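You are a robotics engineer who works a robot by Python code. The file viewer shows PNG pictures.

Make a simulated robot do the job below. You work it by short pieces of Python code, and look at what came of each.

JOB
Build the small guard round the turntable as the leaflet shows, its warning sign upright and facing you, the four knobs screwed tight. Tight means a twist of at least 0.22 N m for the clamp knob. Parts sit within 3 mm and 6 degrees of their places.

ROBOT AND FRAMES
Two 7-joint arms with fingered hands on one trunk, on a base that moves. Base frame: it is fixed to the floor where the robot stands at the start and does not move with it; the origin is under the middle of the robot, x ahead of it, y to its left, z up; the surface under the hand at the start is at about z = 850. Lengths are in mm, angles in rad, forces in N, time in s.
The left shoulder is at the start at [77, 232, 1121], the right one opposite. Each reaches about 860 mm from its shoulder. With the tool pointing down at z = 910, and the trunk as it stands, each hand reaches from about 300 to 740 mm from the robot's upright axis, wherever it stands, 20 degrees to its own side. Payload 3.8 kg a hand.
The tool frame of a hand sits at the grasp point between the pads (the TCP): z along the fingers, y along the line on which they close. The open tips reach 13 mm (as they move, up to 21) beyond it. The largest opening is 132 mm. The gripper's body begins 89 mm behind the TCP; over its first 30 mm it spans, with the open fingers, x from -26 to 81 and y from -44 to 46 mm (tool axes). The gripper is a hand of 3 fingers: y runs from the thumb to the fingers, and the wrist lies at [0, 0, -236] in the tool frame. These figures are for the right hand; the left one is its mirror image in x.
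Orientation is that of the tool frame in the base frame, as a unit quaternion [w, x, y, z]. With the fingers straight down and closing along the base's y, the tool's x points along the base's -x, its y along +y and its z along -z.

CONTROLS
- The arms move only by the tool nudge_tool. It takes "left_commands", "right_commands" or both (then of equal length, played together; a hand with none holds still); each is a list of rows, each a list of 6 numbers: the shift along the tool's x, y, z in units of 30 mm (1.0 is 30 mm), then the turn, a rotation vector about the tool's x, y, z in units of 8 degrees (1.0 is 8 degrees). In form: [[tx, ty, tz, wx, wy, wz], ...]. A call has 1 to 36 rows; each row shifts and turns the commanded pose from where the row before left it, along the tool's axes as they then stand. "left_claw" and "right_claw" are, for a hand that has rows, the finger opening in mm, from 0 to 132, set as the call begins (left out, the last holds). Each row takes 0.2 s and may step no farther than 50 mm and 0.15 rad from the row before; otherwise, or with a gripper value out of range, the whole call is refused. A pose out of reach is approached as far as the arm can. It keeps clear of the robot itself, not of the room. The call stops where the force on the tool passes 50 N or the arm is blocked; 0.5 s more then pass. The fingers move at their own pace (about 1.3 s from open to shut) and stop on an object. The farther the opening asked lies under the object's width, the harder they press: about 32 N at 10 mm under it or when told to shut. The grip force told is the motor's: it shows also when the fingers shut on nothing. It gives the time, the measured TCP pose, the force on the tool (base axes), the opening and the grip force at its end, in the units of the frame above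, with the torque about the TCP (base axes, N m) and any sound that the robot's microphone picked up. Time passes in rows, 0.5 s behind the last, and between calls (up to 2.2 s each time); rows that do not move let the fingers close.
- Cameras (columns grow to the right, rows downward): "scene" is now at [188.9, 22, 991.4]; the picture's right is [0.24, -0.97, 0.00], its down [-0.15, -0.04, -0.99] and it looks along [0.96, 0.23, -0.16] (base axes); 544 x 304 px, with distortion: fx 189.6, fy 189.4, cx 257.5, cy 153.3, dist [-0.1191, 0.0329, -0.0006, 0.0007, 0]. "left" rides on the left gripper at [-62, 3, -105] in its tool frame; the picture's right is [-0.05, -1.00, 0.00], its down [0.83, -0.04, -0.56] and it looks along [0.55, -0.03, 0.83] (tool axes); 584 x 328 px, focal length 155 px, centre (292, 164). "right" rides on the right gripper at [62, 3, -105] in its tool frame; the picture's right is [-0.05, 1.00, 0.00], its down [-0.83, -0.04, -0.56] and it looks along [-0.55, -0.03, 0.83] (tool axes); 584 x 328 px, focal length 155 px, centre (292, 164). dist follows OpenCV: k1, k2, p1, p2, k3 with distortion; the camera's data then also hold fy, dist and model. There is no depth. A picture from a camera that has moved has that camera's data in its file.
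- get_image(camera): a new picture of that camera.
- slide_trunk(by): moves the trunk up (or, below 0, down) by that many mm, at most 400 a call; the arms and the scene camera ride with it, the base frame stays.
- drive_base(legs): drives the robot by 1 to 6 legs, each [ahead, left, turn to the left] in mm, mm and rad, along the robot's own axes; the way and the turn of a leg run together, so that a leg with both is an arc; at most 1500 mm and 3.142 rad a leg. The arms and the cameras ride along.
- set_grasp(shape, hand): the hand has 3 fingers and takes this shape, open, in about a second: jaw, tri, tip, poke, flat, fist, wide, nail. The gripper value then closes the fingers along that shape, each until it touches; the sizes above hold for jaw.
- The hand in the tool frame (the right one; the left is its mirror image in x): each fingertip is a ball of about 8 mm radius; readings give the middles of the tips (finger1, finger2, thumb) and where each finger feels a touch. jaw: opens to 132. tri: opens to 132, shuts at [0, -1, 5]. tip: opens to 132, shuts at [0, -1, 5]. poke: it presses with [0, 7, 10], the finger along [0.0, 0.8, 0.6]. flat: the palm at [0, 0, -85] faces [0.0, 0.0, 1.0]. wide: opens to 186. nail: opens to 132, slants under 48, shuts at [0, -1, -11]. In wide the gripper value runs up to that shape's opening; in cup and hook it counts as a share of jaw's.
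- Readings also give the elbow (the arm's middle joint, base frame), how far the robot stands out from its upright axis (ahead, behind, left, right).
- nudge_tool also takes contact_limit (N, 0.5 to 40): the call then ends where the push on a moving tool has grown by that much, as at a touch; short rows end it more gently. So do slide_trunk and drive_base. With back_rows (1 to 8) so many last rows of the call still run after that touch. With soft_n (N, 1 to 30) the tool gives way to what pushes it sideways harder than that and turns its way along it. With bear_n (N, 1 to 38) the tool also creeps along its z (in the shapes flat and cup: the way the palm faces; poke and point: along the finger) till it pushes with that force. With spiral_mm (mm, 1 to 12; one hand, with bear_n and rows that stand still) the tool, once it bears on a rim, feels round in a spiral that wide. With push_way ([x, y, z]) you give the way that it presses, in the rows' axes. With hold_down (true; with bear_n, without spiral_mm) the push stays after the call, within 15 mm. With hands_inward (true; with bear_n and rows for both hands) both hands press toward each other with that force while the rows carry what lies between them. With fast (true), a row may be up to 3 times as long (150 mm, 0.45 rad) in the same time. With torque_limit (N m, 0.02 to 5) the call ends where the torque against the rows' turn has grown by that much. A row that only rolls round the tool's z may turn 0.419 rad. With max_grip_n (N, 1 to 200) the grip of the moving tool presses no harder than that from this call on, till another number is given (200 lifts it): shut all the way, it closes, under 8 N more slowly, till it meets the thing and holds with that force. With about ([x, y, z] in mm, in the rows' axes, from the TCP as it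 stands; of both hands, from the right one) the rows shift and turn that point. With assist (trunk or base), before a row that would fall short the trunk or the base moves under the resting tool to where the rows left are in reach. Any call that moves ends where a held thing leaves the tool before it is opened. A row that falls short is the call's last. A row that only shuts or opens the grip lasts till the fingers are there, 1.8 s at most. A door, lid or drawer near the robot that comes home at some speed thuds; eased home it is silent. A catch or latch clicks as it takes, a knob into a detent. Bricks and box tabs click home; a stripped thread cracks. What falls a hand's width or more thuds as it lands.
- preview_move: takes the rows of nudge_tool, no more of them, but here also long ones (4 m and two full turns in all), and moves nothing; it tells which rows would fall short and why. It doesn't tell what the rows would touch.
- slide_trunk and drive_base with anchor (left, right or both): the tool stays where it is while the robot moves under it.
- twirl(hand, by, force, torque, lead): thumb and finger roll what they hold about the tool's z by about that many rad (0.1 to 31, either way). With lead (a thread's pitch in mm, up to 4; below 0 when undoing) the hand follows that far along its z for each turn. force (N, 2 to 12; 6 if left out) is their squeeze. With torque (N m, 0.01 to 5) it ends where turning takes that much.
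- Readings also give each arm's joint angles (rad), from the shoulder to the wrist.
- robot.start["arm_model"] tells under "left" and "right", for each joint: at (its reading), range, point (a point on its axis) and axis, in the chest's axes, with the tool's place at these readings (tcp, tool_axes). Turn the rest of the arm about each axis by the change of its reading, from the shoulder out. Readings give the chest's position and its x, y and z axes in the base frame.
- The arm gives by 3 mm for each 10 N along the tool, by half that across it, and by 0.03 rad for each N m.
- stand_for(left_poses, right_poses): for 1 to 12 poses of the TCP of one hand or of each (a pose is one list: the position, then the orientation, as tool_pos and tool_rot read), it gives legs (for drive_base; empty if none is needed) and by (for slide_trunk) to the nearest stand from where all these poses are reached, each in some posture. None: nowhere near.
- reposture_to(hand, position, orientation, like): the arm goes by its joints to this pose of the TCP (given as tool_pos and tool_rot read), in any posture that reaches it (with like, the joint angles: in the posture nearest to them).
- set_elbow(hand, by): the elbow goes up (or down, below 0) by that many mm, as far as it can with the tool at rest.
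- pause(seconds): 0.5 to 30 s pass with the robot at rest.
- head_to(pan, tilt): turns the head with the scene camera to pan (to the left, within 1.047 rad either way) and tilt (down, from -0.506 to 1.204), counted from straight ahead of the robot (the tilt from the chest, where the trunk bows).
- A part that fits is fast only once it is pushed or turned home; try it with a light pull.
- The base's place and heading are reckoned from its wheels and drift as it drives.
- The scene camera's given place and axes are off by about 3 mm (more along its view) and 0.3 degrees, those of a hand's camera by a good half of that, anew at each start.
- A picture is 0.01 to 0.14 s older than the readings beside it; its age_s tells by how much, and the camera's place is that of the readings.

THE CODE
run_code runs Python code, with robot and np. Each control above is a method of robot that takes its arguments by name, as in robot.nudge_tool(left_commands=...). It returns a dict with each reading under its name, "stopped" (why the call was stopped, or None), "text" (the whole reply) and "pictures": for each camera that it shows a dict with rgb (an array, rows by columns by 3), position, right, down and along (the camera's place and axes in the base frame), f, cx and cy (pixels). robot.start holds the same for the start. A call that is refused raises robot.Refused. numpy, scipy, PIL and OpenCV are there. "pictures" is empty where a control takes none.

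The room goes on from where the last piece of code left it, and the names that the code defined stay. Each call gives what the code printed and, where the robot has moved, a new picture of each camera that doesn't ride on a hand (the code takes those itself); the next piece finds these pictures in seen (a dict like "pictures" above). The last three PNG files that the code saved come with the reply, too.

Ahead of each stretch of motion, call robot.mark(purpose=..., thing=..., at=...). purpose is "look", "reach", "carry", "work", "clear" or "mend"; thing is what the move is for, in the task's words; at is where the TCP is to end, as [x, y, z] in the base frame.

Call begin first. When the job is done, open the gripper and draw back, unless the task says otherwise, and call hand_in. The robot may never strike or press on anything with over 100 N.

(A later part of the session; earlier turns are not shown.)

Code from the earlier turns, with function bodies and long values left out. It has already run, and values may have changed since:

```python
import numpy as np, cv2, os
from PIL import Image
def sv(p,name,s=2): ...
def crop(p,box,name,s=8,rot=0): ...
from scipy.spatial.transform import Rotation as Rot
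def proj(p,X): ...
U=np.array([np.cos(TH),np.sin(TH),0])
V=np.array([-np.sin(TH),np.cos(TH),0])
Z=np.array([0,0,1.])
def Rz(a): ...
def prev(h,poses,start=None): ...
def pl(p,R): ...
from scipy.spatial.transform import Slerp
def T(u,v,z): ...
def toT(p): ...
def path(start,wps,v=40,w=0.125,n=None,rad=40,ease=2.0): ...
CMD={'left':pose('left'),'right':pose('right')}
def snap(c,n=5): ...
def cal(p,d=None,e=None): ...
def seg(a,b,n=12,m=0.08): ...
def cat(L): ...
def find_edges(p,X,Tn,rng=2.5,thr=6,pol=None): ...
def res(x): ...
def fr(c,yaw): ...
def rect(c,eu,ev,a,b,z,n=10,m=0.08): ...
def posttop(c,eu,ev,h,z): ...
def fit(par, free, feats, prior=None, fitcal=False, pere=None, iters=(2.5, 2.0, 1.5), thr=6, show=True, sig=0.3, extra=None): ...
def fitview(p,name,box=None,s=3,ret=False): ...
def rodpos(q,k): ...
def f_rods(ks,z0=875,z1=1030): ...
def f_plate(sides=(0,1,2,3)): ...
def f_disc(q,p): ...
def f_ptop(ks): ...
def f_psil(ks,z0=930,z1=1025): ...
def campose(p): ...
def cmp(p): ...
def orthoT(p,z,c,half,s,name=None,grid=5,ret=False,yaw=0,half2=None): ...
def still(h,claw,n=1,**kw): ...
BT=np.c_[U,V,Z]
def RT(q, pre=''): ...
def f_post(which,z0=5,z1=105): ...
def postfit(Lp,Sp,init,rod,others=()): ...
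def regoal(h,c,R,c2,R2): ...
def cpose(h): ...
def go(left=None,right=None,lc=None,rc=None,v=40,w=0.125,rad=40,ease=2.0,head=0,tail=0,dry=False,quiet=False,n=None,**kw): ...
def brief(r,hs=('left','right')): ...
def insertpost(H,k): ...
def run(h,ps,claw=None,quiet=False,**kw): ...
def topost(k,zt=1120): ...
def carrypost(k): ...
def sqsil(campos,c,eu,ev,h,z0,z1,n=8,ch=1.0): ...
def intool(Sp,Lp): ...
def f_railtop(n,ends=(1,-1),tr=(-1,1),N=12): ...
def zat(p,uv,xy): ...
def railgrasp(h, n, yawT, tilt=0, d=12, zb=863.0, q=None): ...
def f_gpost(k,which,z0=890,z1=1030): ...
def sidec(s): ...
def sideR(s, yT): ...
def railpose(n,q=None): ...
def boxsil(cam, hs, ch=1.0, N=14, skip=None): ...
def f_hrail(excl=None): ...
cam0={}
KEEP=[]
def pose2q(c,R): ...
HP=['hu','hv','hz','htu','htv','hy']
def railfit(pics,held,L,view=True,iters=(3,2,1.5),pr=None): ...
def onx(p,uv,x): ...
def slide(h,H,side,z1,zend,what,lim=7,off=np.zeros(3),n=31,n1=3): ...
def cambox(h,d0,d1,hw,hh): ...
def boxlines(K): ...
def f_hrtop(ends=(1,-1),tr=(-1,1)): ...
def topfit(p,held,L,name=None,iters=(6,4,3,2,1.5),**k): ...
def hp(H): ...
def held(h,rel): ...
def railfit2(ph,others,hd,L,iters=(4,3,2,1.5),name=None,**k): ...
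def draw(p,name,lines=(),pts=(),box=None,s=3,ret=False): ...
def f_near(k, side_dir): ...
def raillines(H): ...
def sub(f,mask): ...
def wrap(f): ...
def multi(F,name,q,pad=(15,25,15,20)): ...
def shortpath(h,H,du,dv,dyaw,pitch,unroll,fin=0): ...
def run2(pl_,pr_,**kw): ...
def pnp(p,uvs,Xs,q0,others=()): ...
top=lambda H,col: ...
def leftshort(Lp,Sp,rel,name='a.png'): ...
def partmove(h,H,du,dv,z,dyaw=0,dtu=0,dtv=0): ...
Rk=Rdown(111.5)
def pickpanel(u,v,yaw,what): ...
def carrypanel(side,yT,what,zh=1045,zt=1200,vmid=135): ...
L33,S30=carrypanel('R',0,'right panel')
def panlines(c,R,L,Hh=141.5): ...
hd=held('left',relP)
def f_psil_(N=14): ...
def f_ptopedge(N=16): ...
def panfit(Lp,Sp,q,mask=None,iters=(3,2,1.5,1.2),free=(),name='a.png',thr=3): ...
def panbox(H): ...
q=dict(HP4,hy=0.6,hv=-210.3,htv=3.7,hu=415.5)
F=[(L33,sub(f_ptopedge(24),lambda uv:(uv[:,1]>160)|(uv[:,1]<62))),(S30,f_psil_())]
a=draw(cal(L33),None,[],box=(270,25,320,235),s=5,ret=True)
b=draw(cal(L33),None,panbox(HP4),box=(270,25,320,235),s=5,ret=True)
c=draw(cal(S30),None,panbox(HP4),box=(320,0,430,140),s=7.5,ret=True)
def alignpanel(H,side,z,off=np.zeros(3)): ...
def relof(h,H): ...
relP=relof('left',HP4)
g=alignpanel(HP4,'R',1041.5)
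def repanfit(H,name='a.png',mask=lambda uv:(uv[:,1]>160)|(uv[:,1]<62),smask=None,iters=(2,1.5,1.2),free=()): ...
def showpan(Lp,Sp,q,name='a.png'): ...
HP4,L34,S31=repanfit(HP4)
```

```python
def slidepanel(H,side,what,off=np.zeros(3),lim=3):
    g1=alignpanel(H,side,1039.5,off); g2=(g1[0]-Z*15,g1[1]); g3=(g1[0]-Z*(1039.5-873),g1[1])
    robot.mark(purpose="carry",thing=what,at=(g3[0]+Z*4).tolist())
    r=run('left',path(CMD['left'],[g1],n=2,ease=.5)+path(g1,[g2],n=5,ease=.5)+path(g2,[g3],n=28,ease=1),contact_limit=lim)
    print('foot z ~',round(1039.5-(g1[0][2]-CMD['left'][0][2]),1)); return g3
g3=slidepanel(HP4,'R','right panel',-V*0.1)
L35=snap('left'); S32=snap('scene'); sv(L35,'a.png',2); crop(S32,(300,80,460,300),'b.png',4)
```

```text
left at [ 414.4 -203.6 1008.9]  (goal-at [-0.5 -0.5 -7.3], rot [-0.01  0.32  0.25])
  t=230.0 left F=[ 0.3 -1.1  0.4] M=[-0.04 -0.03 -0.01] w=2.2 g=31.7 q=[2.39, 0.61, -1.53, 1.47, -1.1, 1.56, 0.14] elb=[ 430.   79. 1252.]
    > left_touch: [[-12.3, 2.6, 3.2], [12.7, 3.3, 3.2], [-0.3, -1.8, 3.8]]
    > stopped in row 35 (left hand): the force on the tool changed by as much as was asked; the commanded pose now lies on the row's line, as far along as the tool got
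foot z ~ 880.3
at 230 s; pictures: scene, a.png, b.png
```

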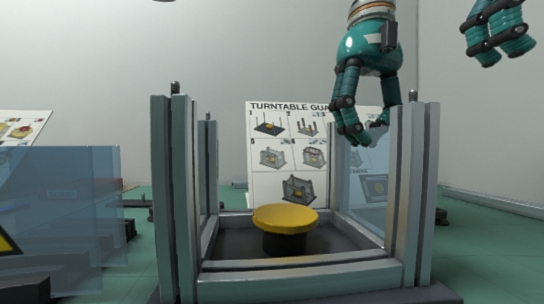

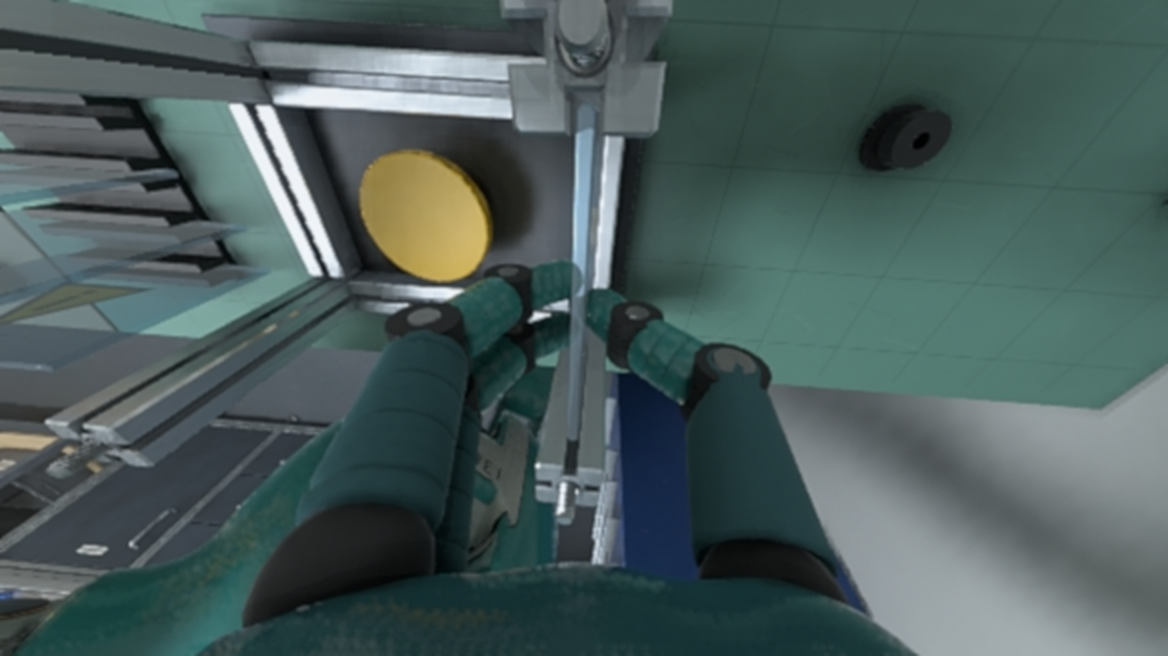

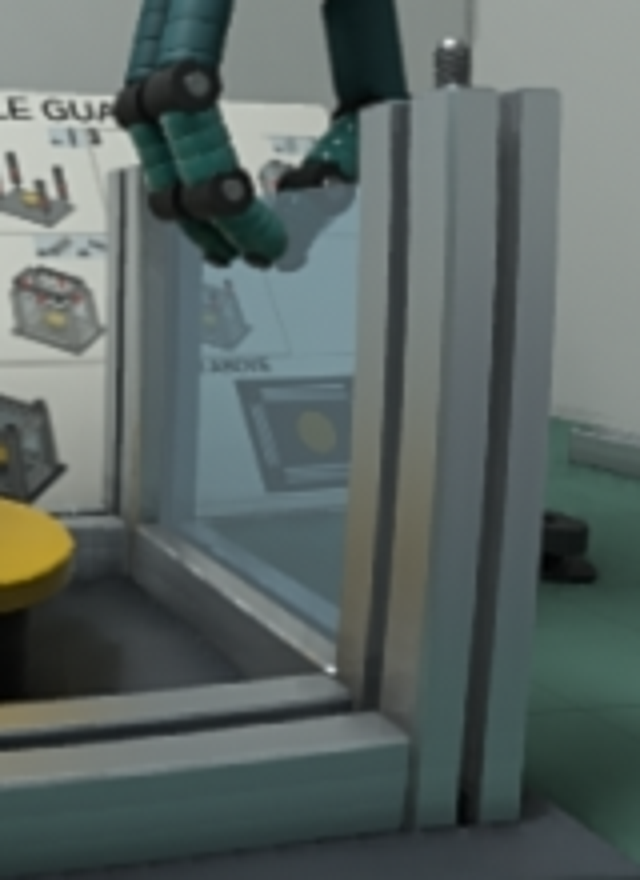

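```python
def topanel(u,v,what,open_=24):
    p,R=CMD['left']; pre=T(u,v,1025)
    wl=[(p+Z*(1092-p[2]),R,25),(T(u,120,1092),Slerp([0,1],Rot.from_matrix([R,Rk]))(0.8).as_matrix(),40),(pre+Z*25,Rk,15),(pre,Rk)]
    assert go(left=wl,dry=True)
    robot.mark(purpose="reach",thing=what,at=T(u,v,988).tolist())
    r=go(left=wl,lc=open_,head=1)
    Lp=snap('left'); Sp=snap('scene'); orthoT(Lp,999,(u,197.5),25,7,'b.png',grid=5,half2=105); return Lp,Sp
L36,S33=topanel(423.5,197,'short panel')
def inpan(side,L,z=878.5): return dict(pose2q(sidec(side)+Z*z,sideR(side,0 if side in 'LR' else 90)),hL=L,hH=140.6,hw=2.05)
draw(cal(S33),'a.png',panbox(inpan('R',132.6))[1:],box=(320,90,440,160),s=10)
```

```text
18 rows: every row is in reach
 left at [ 424.7  196.1 1022.1]  (goal-at [-1.2  0.9  2.9], rot [0.06 0.27 0.25])
  t=235.0 left F=[-0.1  0.5  0.2] M=[-0.02 -0.03 -0.02] w=25.4 g=0.1 q=[2.46, 1.97, -1.63, 2.33, -1.11, 1.71, 1.24] elb=[ 303.  466. 1206.]
at 235 s; pictures: scene, b.png, a.png
```

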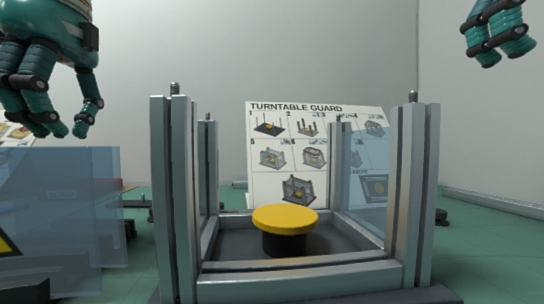

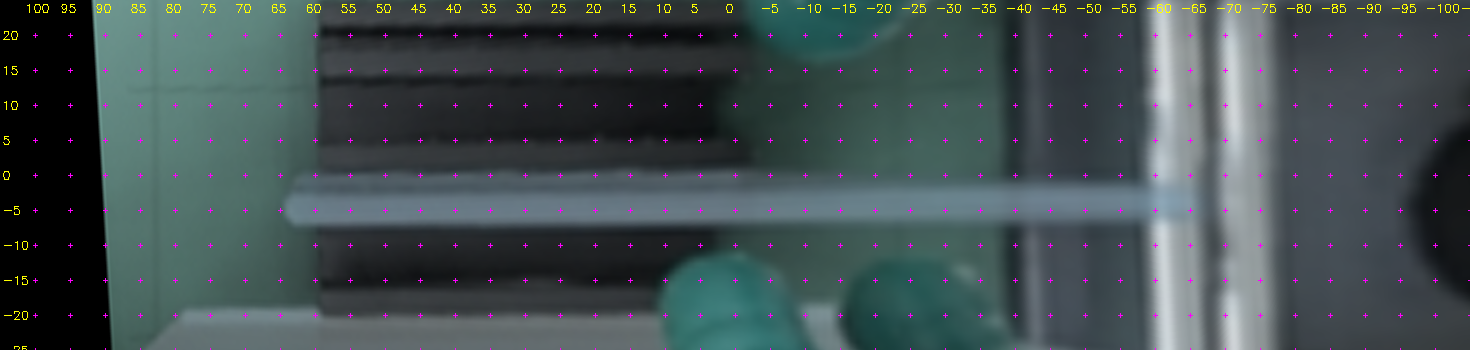

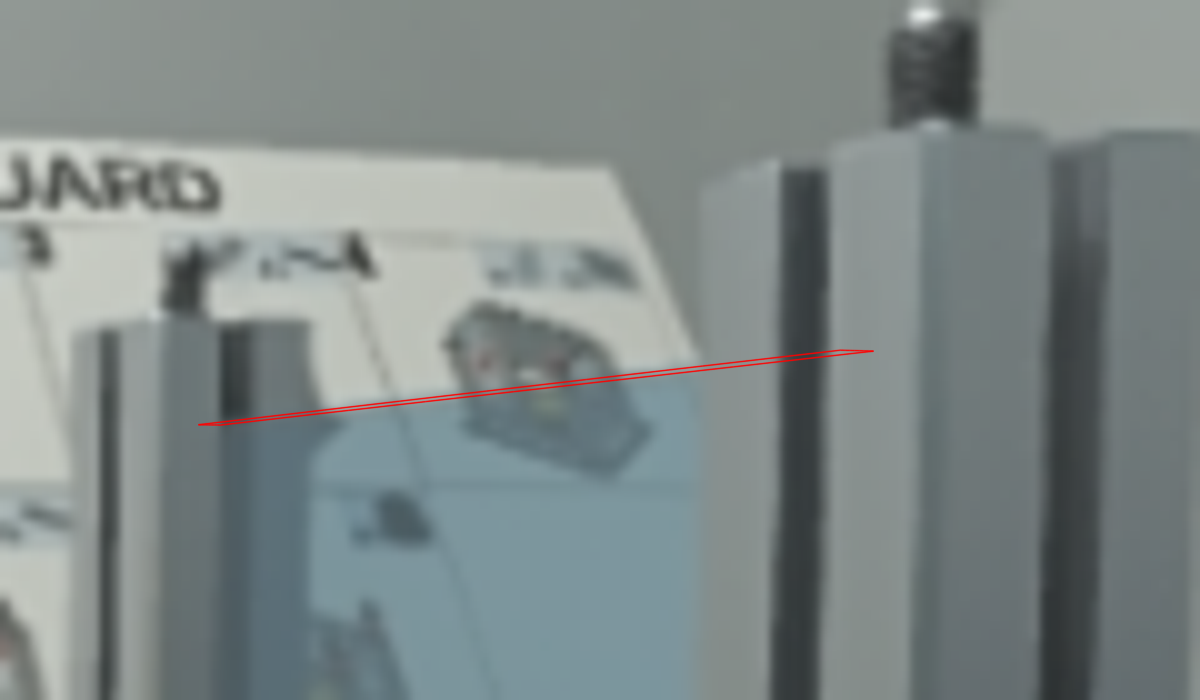

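```python
L37=pickpanel(422.0,196.3,0.45,'short panel')
p,R=CMD['left']; relP=(R.T@(T(422.0,196.3,858.5)-p),R.T@BT@Rz(90.45))
p,R=CMD['left']; c,Rp_=p+R@relP[0],R@relP[1]
hov=regoal('left',c,Rp_,sidec('L')+Z*1046+V*4,sideR('L',0))
wl=[(p+Z*(1160-p[2]),R,30),(T(420,150,1197),Rz(-25)@R,20),(hov[0]+V*40+Z*(1197-hov[0][2]),hov[1],20),hov]
ok=go(left=wl,dry=True,ease=3,v=36,w=0.11)
if ok:
    robot.mark(purpose="carry",thing="left panel",at=hov[0].tolist())
    r=go(left=wl,ease=3,v=36,w=0.11)
    L38=snap('left'); S34=snap('scene'); hd=held('left',relP); q=dict(pose2q(*hd),hL=132.6,hH=140.6,hw=2.05); showpan(L38,S34,q); print(q)
```

```text
left at [422.7 196.  989.7]  (goal-at [-1.   0.3 -1.2], rot [0.11 0.19 0.43])
  t=237.0 left F=[ 0.7 -0.7  0.7] M=[-0.05 -0.02  0.04] w=15.8 g=0.0 q=[2.39, 1.99, -1.66, 2.38, -1.19, 1.62, 1.24] elb=[ 297.  469. 1198.]
  t=238.1 left F=[-0.2 -0.   0.3] M=[0.   0.   0.01] w=0.1 g=31.8 q=[2.39, 1.99, -1.66, 2.38, -1.19, 1.62, 1.24] elb=[ 297.  469. 1198.]
    > left_mean force: [-0.07, 0.06, 0.3]
    > left_touch: [[-11.9, 3.1, 5.4], [11.5, 3.2, 5.6], [-0.3, -2.0, 4.3]]
    > right_mean force: [-0.08, -0.01, -0.05]
   tips [[-11.7, 7.8, 5.2], [13.1, 7.5, 4.7], [-0.1, -8.7, 4.5]]
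24 rows: every row is in reach
 left at [ 410.9   21.  1177.1]  (goal-at [ 1.9 -1.   0.1], rot [0.5  0.11 0.2 ])
  t=243.4 left F=[ 0.2  0.6 -2.3] M=[ 0.02 -0.01  0.  ] w=0.7 g=32.6 q=[2.61, 1.3, -1.37, 1.84, -0.85, 1.88, 0.04] elb=[ 398.  298. 1304.]
    > left_touch: [[-11.8, 3.1, 5.2], [11.9, 2.6, 3.5], [0.2, -2.0, 4.3]]
{'hu': np.float64(411.4888403968195), 'hv': np.float64(20.589691462296976), 'hz': np.float64(1045.8852569336104), 'htu': np.float64(-0.11136184157031752), 'htv': np.float64(0.4952506532262086), 'hy': np.float64(0.12294893939070464), 'hL': 132.6, 'hH': 140.6, 'hw': 2.05}
at 243 s; pictures: scene, a.png
```

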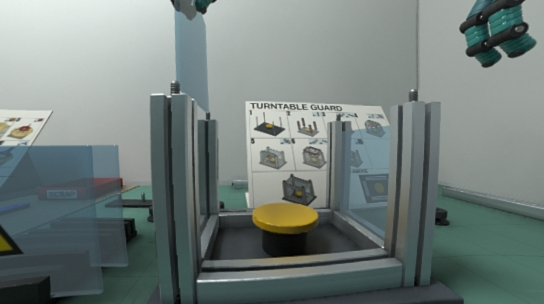

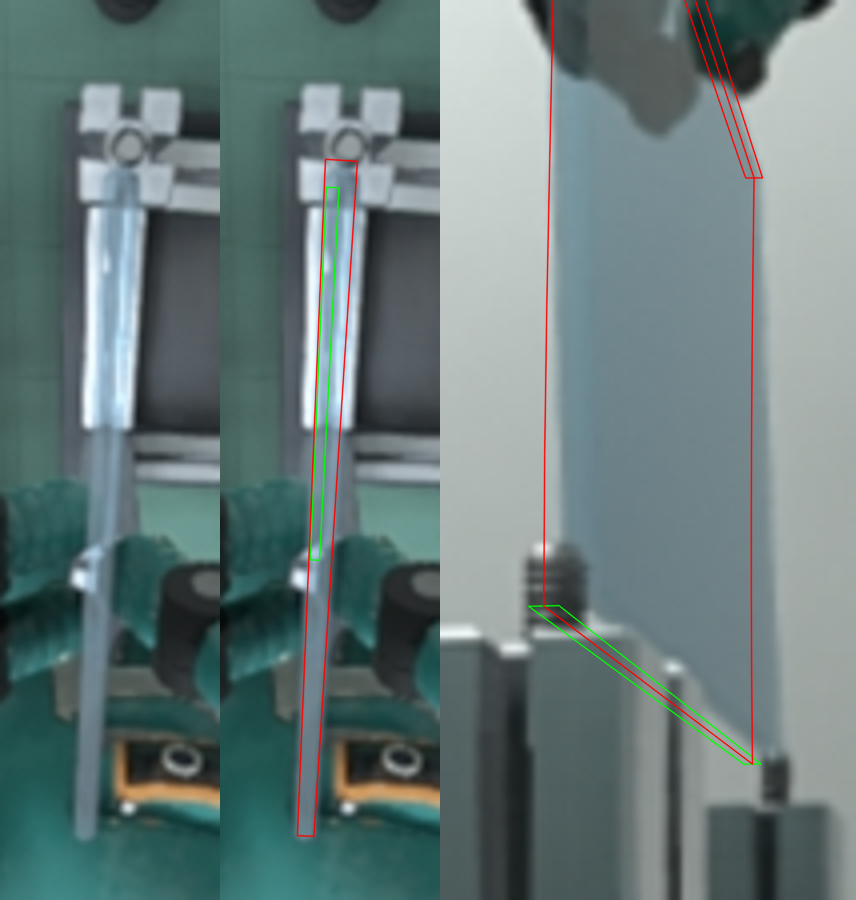

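```python
def panfit(Lp,Sp,q,mask=lambda uv:(uv[:,1]>160)|(uv[:,1]<62),smask=None,iters=(3,2,1.5,1.2),free=(),pr=3):
    fs=f_psil_(); fs=sub(fs,smask) if smask else fs
    F=[(Lp,sub(f_ptopedge(24),mask)),(Sp,fs)]
    q=fit(q,HP+list(free),F,prior={'htu':1,'htv':pr,'hu':pr,'hv':pr,'hz':2,'hL':.7,'hH':.7},iters=iters,thr=3,pere=[.3,.3,.3,.7,.7,.7])
    showpan(Lp,Sp,q); return q
q.update(hv=15.7,htv=2.6,hz=1046.5)
HP3=panfit(L38,S34,q); print(toT(sidec('L')))
```

```text
hu=410.06(0.94) hv=15.31(0.42) hz=1047.15(0.53) htu=0.20(0.24) htv=2.84(0.15) hy=-0.03(0.08)
med|res|px [(28, 0.26), (38, 0.11)]
 e left [-0.06  0.05  0.01  0.04  0.19 -0.23]
 e scene [ 0.05  0.03  0.07  0.08  0.2  -0.03]
[413.09757283  16.74978252   0.        ]
at 243 s; pictures: a.png
```

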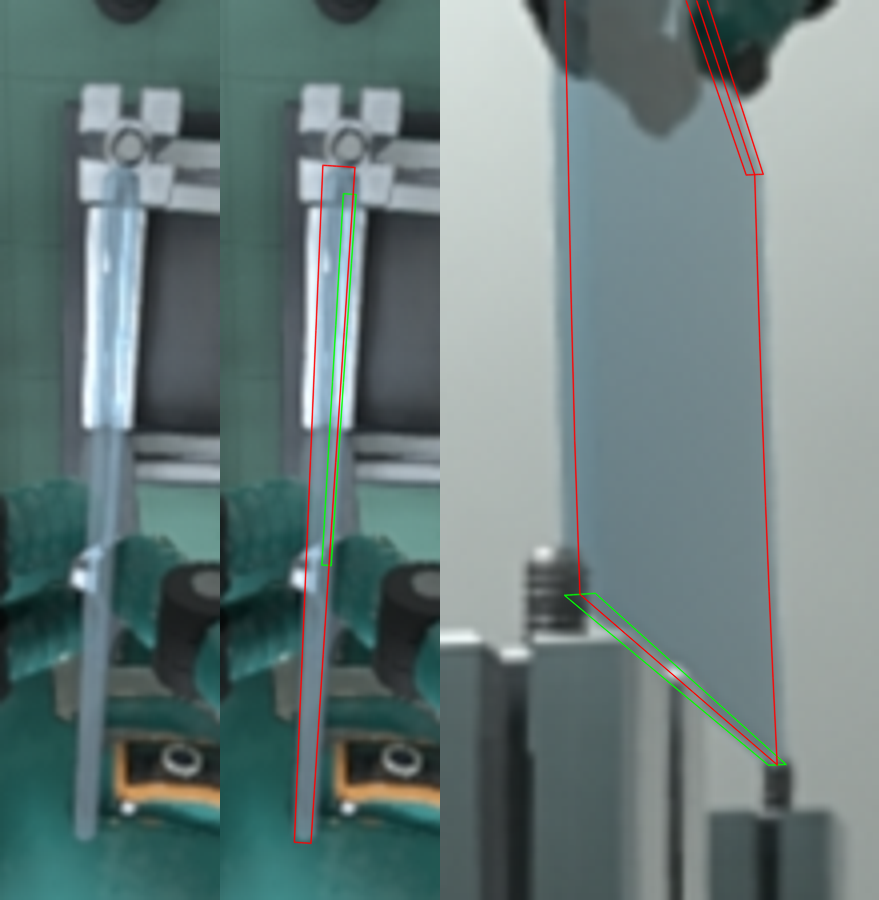

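```python
HP3.update(hu=410.4,htu=0.05)
relP=relof('left',HP3)
r=go(left=[alignpanel(HP3,'L',1041.5)],v=4,w=0.03,ease=1)
HP3,L39,S35=repanfit(HP3); print(toT(sidec('L')),pose2q(*held('left',relP)))
```

```text
left at [ 413.4   16.2 1170.4]  (goal-at [ 0.1 -0.2  1.2], rot [0.11 0.27 0.31])
  t=244.3 left F=[-0.1 -0.4 -1.4] M=[-0.    0.02  0.01] w=0.7 g=32.1 q=[2.61, 1.25, -1.39, 1.82, -0.86, 1.9, 0.05] elb=[ 403.  281. 1308.]
    > left_touch: [[-12.4, 2.7, 5.5], [11.8, 2.9, 4.1], [-0.1, -0.6, 4.1]]
hu=414.49(0.79) hv=17.33(0.39) hz=1041.63(0.46) htu=0.14(0.23) htv=-0.22(0.14) hy=0.23(0.07)
med|res|px [(29, 0.29), (38, 0.1)]
 e left [-0.01  0.11 -0.    0.1   0.1  -0.14]
 e scene [-0.02  0.09  0.07  0.16  0.16  0.05]
[413.09757283  16.74978252   0.        ] {'hu': np.float64(413.33972167196475), 'hv': np.float64(17.850929712000127), 'hz': np.float64(1040.3403282465079), 'htu': np.float64(-0.16625084166926699), 'htv': np.float64(-0.3881268328704516), 'hy': np.float64(0.22593599819802404)}
at 244 s; pictures: scene, a.png
```

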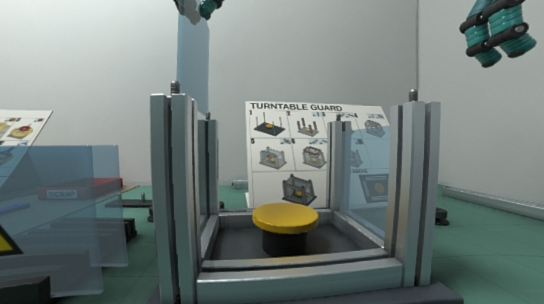

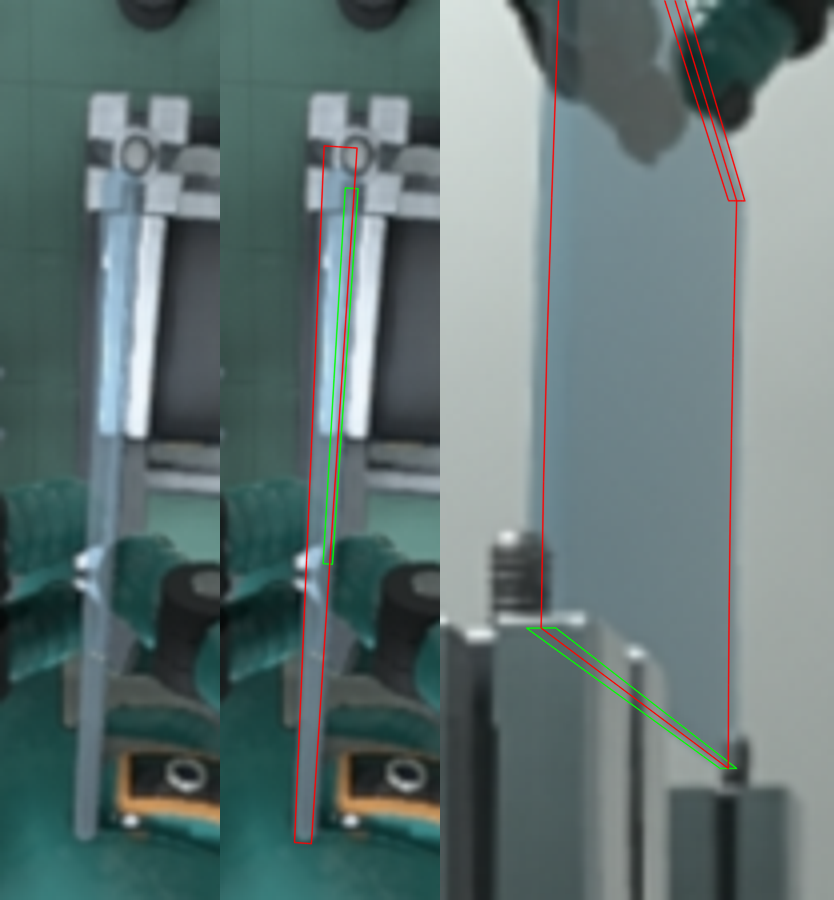

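```python
HP3.update(hu=413.2,htu=-0.1,hz=1040.8,hv=17.4)
g3=slidepanel(HP3,'L','left panel')
L40=snap('left'); sv(L40,'a.png',2)
```

```text
left at [ 414.7   14.4 1009. ]  (goal-at [-1.2  1.7 -6.4], rot [0.08 0.31 0.38])
  t=252.4 left F=[-0.4  0.7  1.1] M=[ 0.03 -0.04  0.02] w=0.8 g=32.1 q=[2.35, 1.31, -1.5, 2.18, -1.11, 1.55, 0.15] elb=[ 428.  304. 1252.]
    > left_touch: [[-12.3, 3.5, 4.7], [11.5, 3.4, 3.7], [-0.2, -2.7, 3.3]]
    > stopped in row 35 (left hand): the force on the tool changed by as much as was asked; the commanded pose now lies on the row's line, as far along as the tool got
foot z ~ 879.4
at 252 s; pictures: scene, a.png
```

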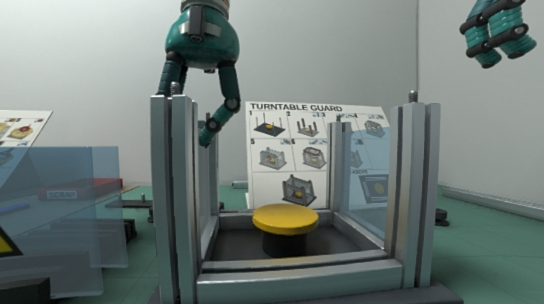

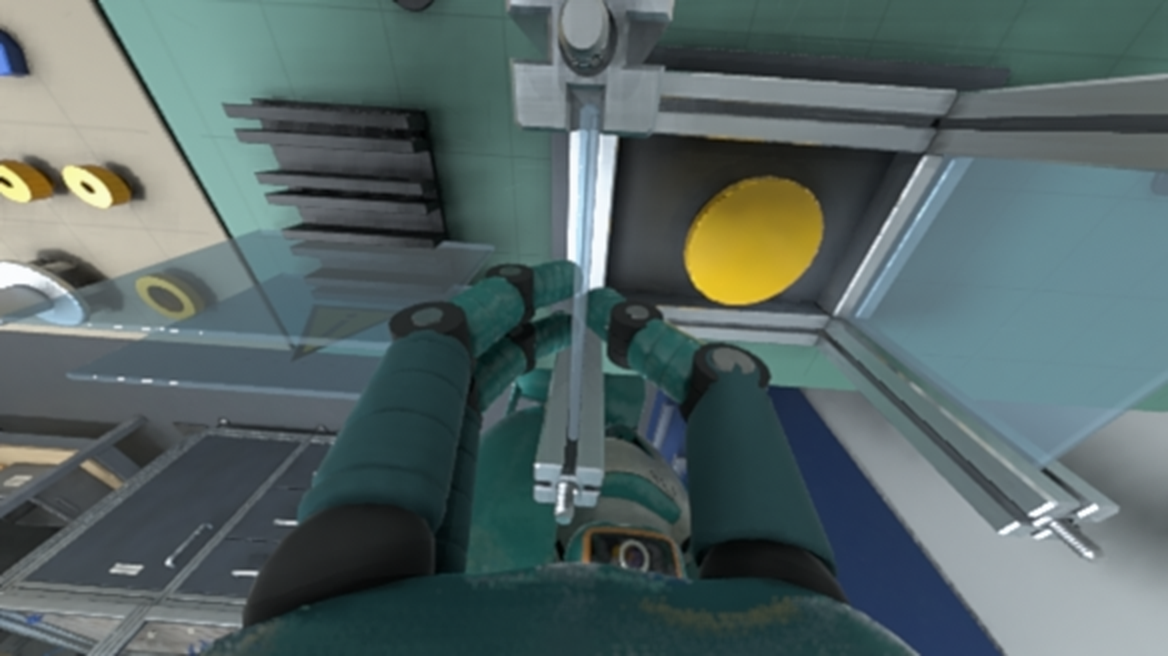

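```python
L41,S36=topanel(382.3,197,'long back panel')
print(prev('left',[(T(382.3,197,988),Rk)])['text'].split('\n')[0])
print(prev('left',[(T(382.3,197,1025),Rk),(T(342.3,197,1025),Rk),(T(342.3,197,988),Rk)])['text'].split('\n')[0])
print(prev('left',[(T(382.3,197,1160),Rk),(T(400,160,1197),Rk),(T(488,-93,1197),Rk)])['text'].split('\n')[0])
```

```text
18 rows: every row is in reach
 left at [ 381.6  198.  1023.5]  (goal-at [ 0.7 -1.   1.5], rot [0.38 0.32 0.22])
  t=257.5 left F=[0.8 0.  0.2] M=[-0.05  0.01 -0.01] w=23.9 g=0.1 q=[2.49, 2.04, -1.57, 2.46, -1.04, 1.72, 1.33] elb=[ 286.  475. 1196.]
every row is in reach
left hand would fall short: row 3 (row 3: joint 2, 4 at its end (1 is at the shoulder); short by 36.0 mm and 0.0 rad; another posture of the arm reaches the last pose; with assist the robot looks for a place from which the rows are in reach)
left hand would fall short: row 3 (row 3: joint 2 at its end (1 is at the shoulder); short by 129.0 mm and 0.0 rad; another posture of the arm reaches the last pose; with assist the robot looks for a place from which the rows are in reach)
at 257 s; pictures: scene, b.png
```

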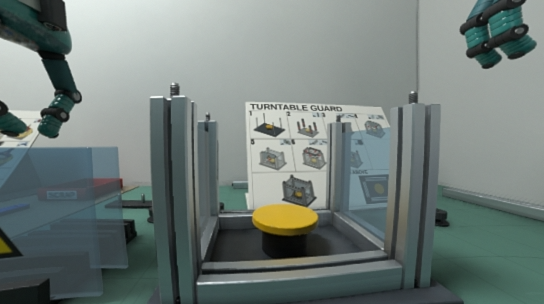

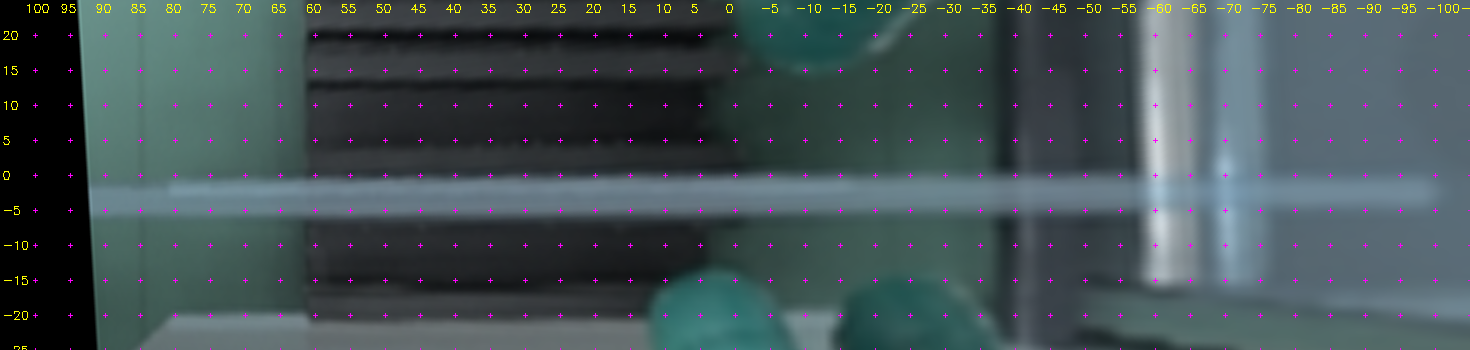

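```python
print(robot.stand_for(left_poses=[pl(T(342,197,988),Rk),pl(T(342,180,1197),Rk),pl(T(339,-93,1197),Rk),pl(T(339,-93,1008),Rk)])['text'])
L42=pickpanel(381.5,197.2,0.45,'long back panel')
p,R=CMD['left']; relP=(R.T@(T(381.5,197.2,858.5)-p),R.T@BT@Rz(90.45))
c,Rp_=p+R@relP[0],R@relP[1]
hov=regoal('left',c,Rp_,sidec('B')+Z*1046-U*3,sideR('B',90))
for wl in ([(p+Z*(1100-p[2]),R,50),(T(450,185,1197),R,25),(hov[0]+V*30+Z*(1197-hov[0][2]),hov[1],20),hov],[(p+Z*(1060-p[2]),R,30),(T(480,185,1150),R,40),(T(485,150,1197),R,15),(hov[0]+V*30+Z*(1197-hov[0][2]),hov[1],20),hov]):
    ok=go(left=wl,dry=True,ease=3,v=36,w=0.11)
    if ok: break
```

```text
legs: []
by: 0.0
 left at [383.3 195.9 988.6]  (goal-at [-2.1  1.3 -0.1], rot [0.35 0.4  0.45])
  t=259.6 left F=[ 0.2 -1.7  0.6] M=[-0.01  0.04 -0.03] w=14.4 g=0.1 q=[2.73, 2.06, -1.95, 2.51, -1.18, 1.66, 1.34] elb=[ 288.  476. 1186.]
  t=261.1 left F=[-0.3  0.   0.1] M=[-0.01  0.05  0.02] w=1.5 g=31.6 q=[2.73, 2.06, -1.95, 2.51, -1.18, 1.66, 1.34] elb=[ 288.  476. 1186.]
    > left_mean force: [-0.29, -0.14, 0.27]
    > left_touch: [[-11.5, 1.6, 5.0], [11.1, 1.9, 5.2], [0.2, -2.9, 2.2]]
    > right_mean force: [-0.05, -0.12, 0.11]
   tips [[-12.1, 6.8, 4.7], [11.6, 7.0, 4.9], [-0.8, -9.7, 2.9]]
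18 rows: left hand would fall short: row 8 (row 8: joint 1, 6 at its end (1 is at the shoulder); short by 28.0 mm and 0.0 rad; another posture of the arm reaches the last pose; with assist the robot looks for a place from which the rows are in reach)
17 rows: every row is in reach
at 261 s; pictures: scene
```

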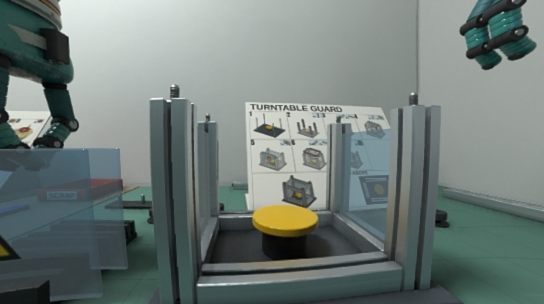

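```python
robot.mark(purpose="carry",thing="back panel",at=hov[0].tolist())
r=go(left=wl,ease=3,v=32,w=0.11)
L43=snap('left'); S37=snap('scene'); hd=held('left',relP); q=dict(pose2q(*hd),hL=202.6,hH=140.6,hw=2.05); showpan(L43,S37,q); print(q)
```

```text
left at [ 484.6  -94.  1176.5]  (goal-at [ 2.9 -0.1 -0.4], rot [0.33 0.27 0.32])
  t=265.2 left F=[-0.2 -0.5 -2. ] M=[ 0.02 -0.02  0.02] w=1.3 g=32.4 q=[2.65, 0.92, -1.61, 1.35, -0.92, 1.79, 1.38] elb=[ 406.  181. 1329.]
    > left_touch: [[-12.2, 2.0, 3.7], [12.3, 1.5, 5.5], [-0.4, -3.1, 3.0]]
{'hu': np.float64(483.4356590566652), 'hv': np.float64(-93.42866427771051), 'hz': np.float64(1046.3534335967338), 'htu': np.float64(-0.27231123091955517), 'htv': np.float64(0.3315110459533385), 'hy': np.float64(90.00604522114945), 'hL': 202.6, 'hH': 140.6, 'hw': 2.05}
at 265 s; pictures: scene, a.png
```

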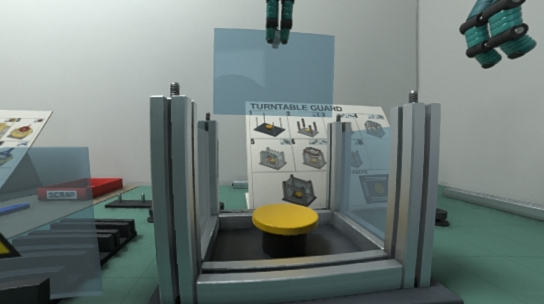

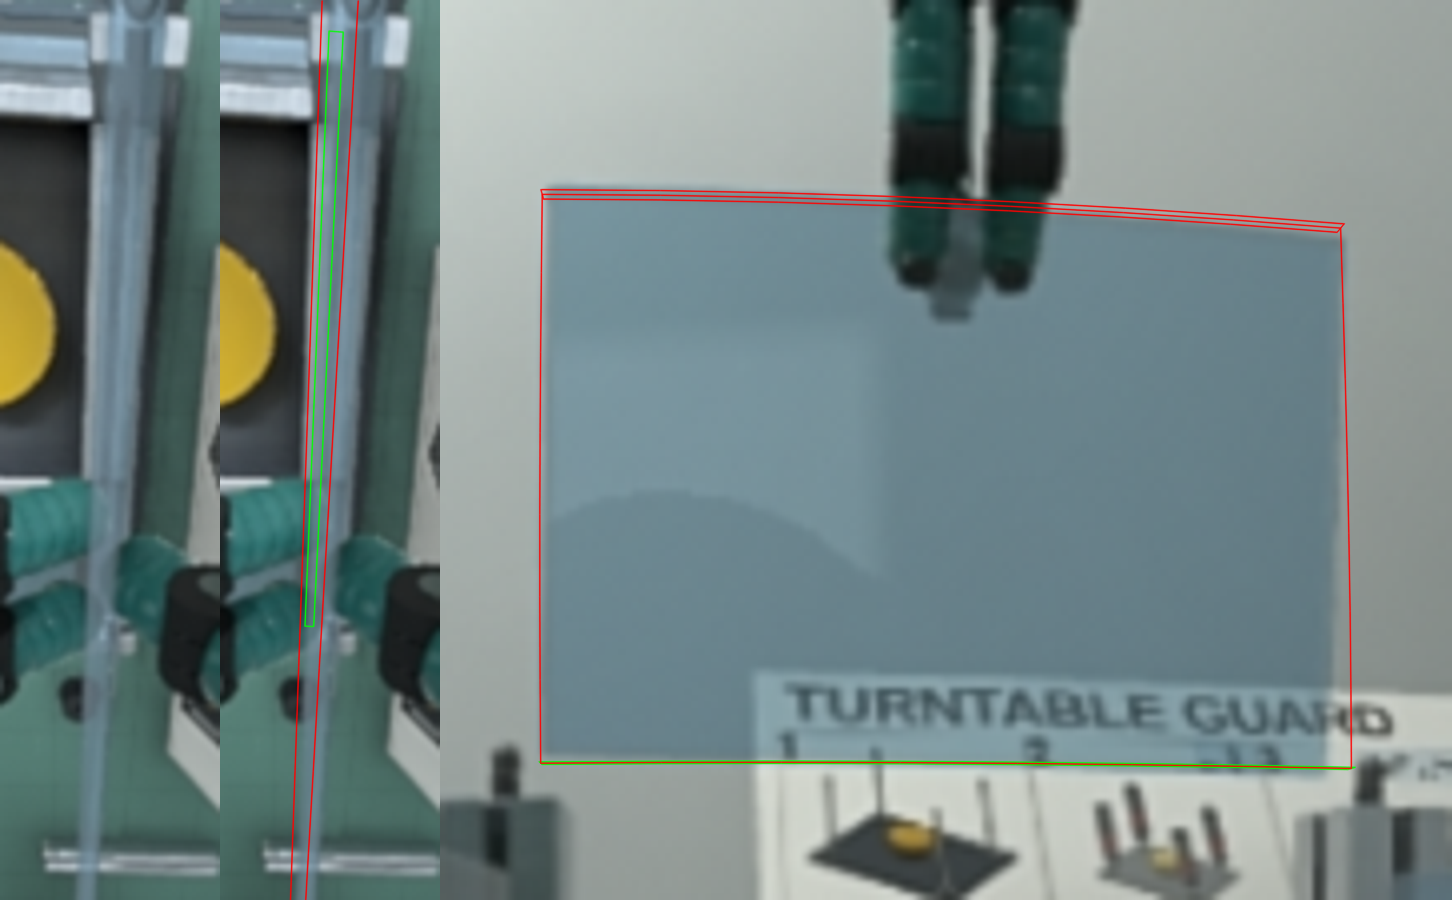

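```python
def panfit(Lp,Sp,q,mask=lambda uv:(uv[:,1]>160)|(uv[:,1]<35),smask=None,iters=(3,2,1.5,1.2),free=(),pr=3):
    fs=f_psil_(); fs=sub(fs,smask) if smask else fs
    F=[(Lp,sub(f_ptopedge(24),mask)),(Sp,fs)]
    q=fit(q,HP+list(free),F,prior={'htu':pr,'htv':pr,'hu':pr,'hv':pr,'hz':2,'hL':.7,'hH':.7},iters=iters,thr=3,pere=[.3,.3,.3,.7,.7,.7])
    showpan(Lp,Sp,q); return q
q.update(hu=491,htu=-3.5,htv=-0.6,hv=-91.3)
HP2=panfit(L43,S37,q,free=('hL',)); print(toT(sidec('B')))
```

```text
hu=493.73(0.95) hv=-91.66(0.38) hz=1046.86(0.32) htu=-3.94(0.38) htv=-0.83(0.10) hy=90.36(0.07) hL=202.34(0.37)
med|res|px [(31, 0.17), (55, 0.1)]
 e left [ 0.09  0.17 -0.07  0.18 -0.03 -0.04]
 e scene [-0.1   0.17 -0.13  0.16  0.19  0.  ]
[488.74747354 -92.82430044   0.        ]
at 265 s; pictures: a.png
```

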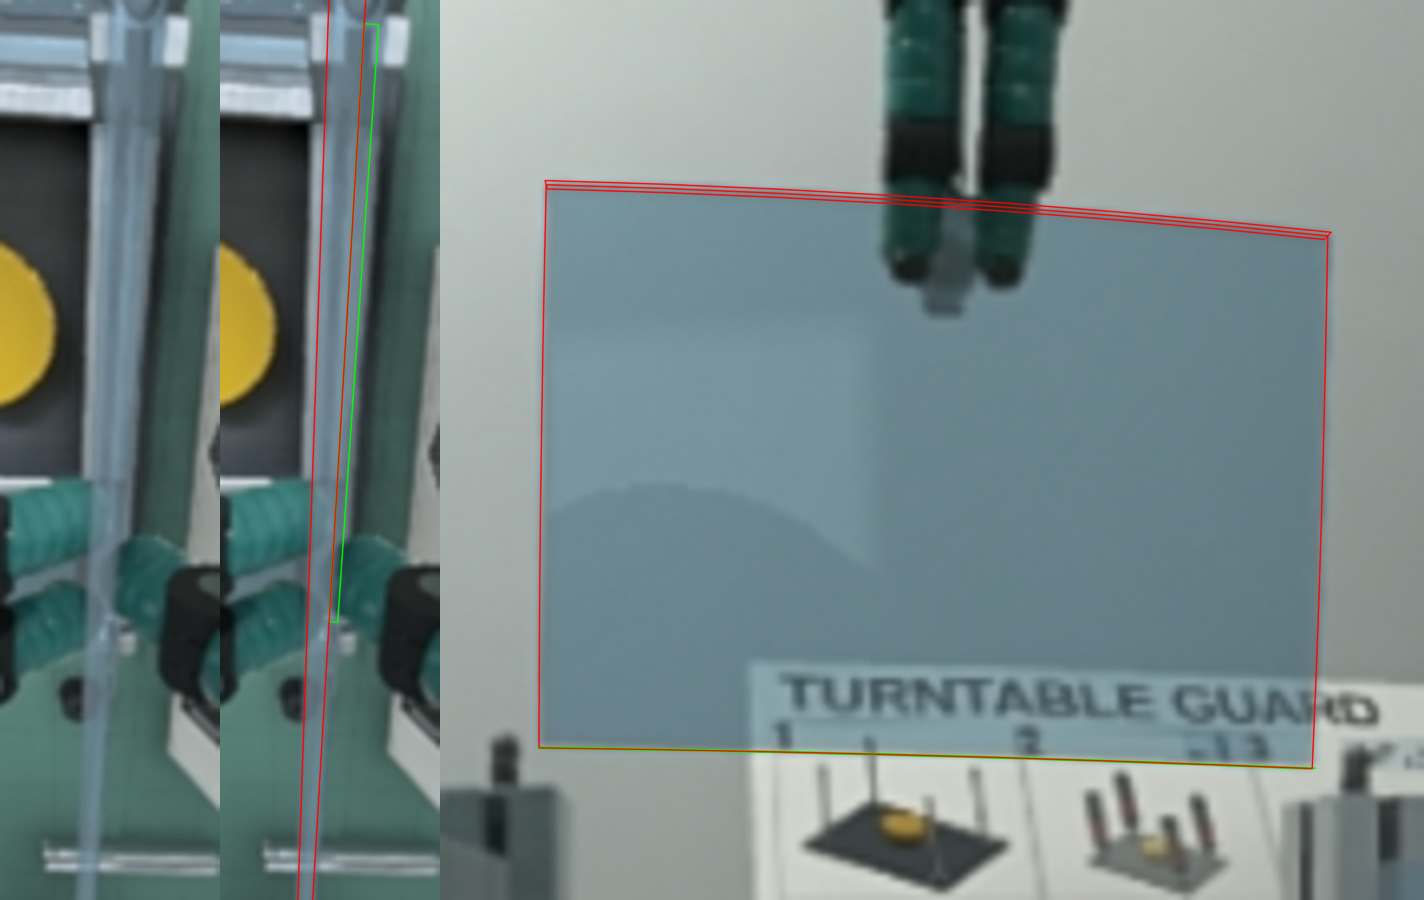

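```python
HP2.update(hu=492.7,htu=-3.55)
relP=relof('left',HP2)
r=go(left=[alignpanel(HP2,'B',1041.5)],v=4,w=0.03,ease=1)
HP2,L44,S38=repanfit(HP2,mask=lambda uv:(uv[:,1]>160)|(uv[:,1]<35)); print(toT(sidec('B')),pose2q(*held('left',relP)))
c,R=hp(HP2)
orthoT(L44,c[2],toT(sidec('B'))[:2],14,7,'b.png',grid=5,half2=115,yaw=0.33)
```

```text
left at [ 488.4  -92.3 1170.6]  (goal-at [ 0.3 -0.9  0.8], rot [-0.16  0.3   0.28])
  t=266.5 left F=[ 0.1  0.4 -1.5] M=[ 0.01 -0.04  0.04] w=1.2 g=31.9 q=[2.63, 0.92, -1.62, 1.3, -0.88, 1.8, 1.34] elb=[ 405.  180. 1324.]
    > left_touch: [[-11.7, 1.5, 4.1], [11.3, 1.9, 4.8], [-0.6, -3.1, 3.7]]
hu=490.41(0.60) hv=-91.79(0.39) hz=1041.98(0.35) htu=-0.68(0.25) htv=-0.46(0.10) hy=90.53(0.07)
med|res|px [(28, 0.21), (55, 0.1)]
 e left [ 0.25  0.13 -0.03  0.14 -0.13 -0.03]
 e scene [-0.08  0.13 -0.3  -0.06  0.11 -0.01]
[488.74747354 -92.82430044   0.        ] {'hu': np.float64(488.5040059370207), 'hv': np.float64(-90.728829516617), 'hz': np.float64(1040.7375580324365), 'htu': np.float64(-0.0282021692725727), 'htv': np.float64(-0.5055625184805298), 'hy': np.float64(90.34486156110403)}
at 266 s; pictures: scene, a.png, b.png
```

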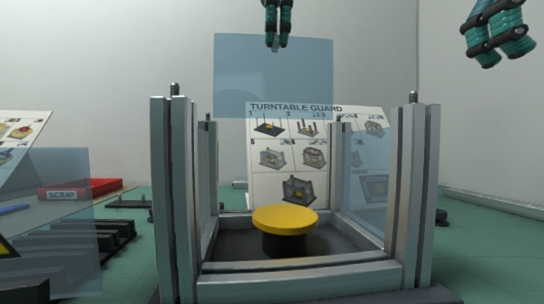

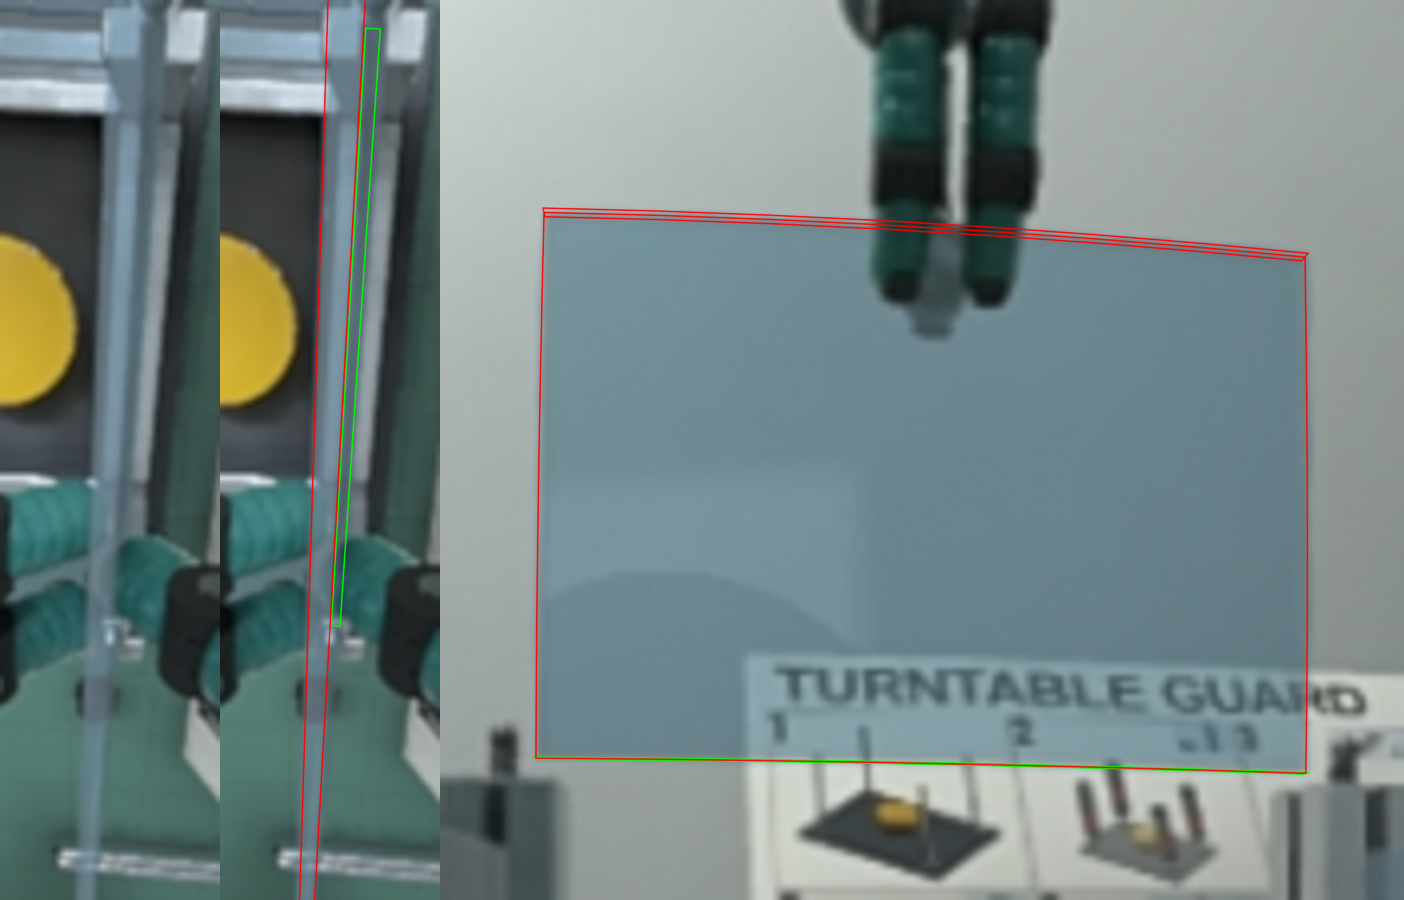

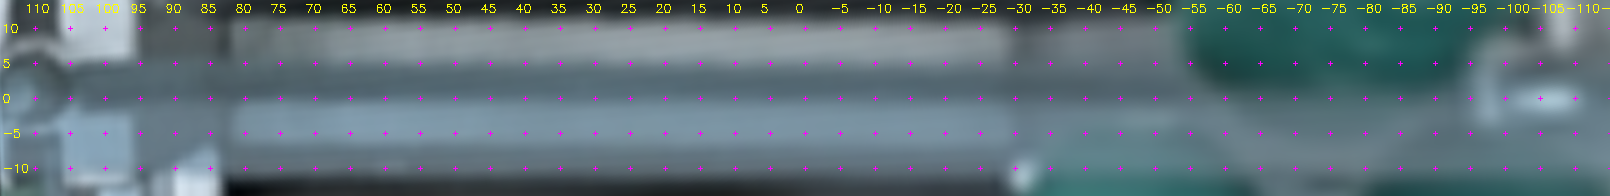

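```python
HP2.update(hu=490.2,htu=-0.6)
g3=slidepanel(HP2,'B','back panel',V*0.2)
L45=snap('left'); sv(L45,'a.png',2)
```

```text
left at [ 488.5  -92.6 1008.6]  (goal-at [-0.2  0.5 -6.9], rot [-0.03  0.33  0.03])
  t=274.5 left F=[ 0.1 -0.1 -2.1] M=[-0.04 -0.   -0.02] w=1.2 g=32.9 q=[2.41, 0.99, -1.7, 1.66, -1.02, 1.44, 1.45] elb=[ 445.  204. 1267.]
    > left_touch: [[-12.3, 2.4, 3.5], [12.7, 1.9, 5.0], [0.4, -2.9, 3.0]]
    > stopped in row 35 (left hand): the force on the tool changed by as much as was asked; the commanded pose now lies on the row's line, as far along as the tool got
foot z ~ 879.9
at 275 s; pictures: scene, a.png
```

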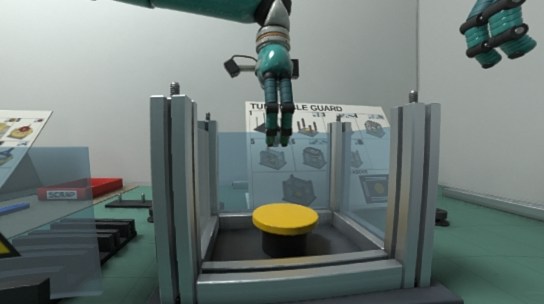

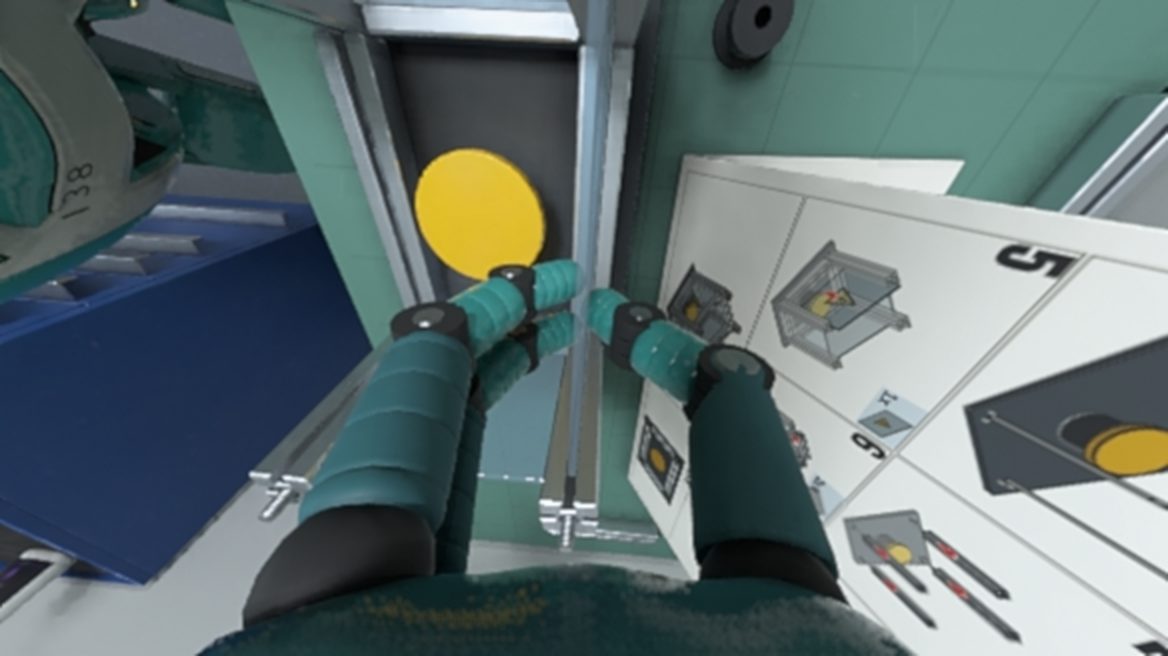

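```python
import inspect
S=snap('scene'); L=snap('left')
sv(S,'a.png'); sv(L,'b.png')
```

```text
at 275 s; pictures: a.png, b.png
```

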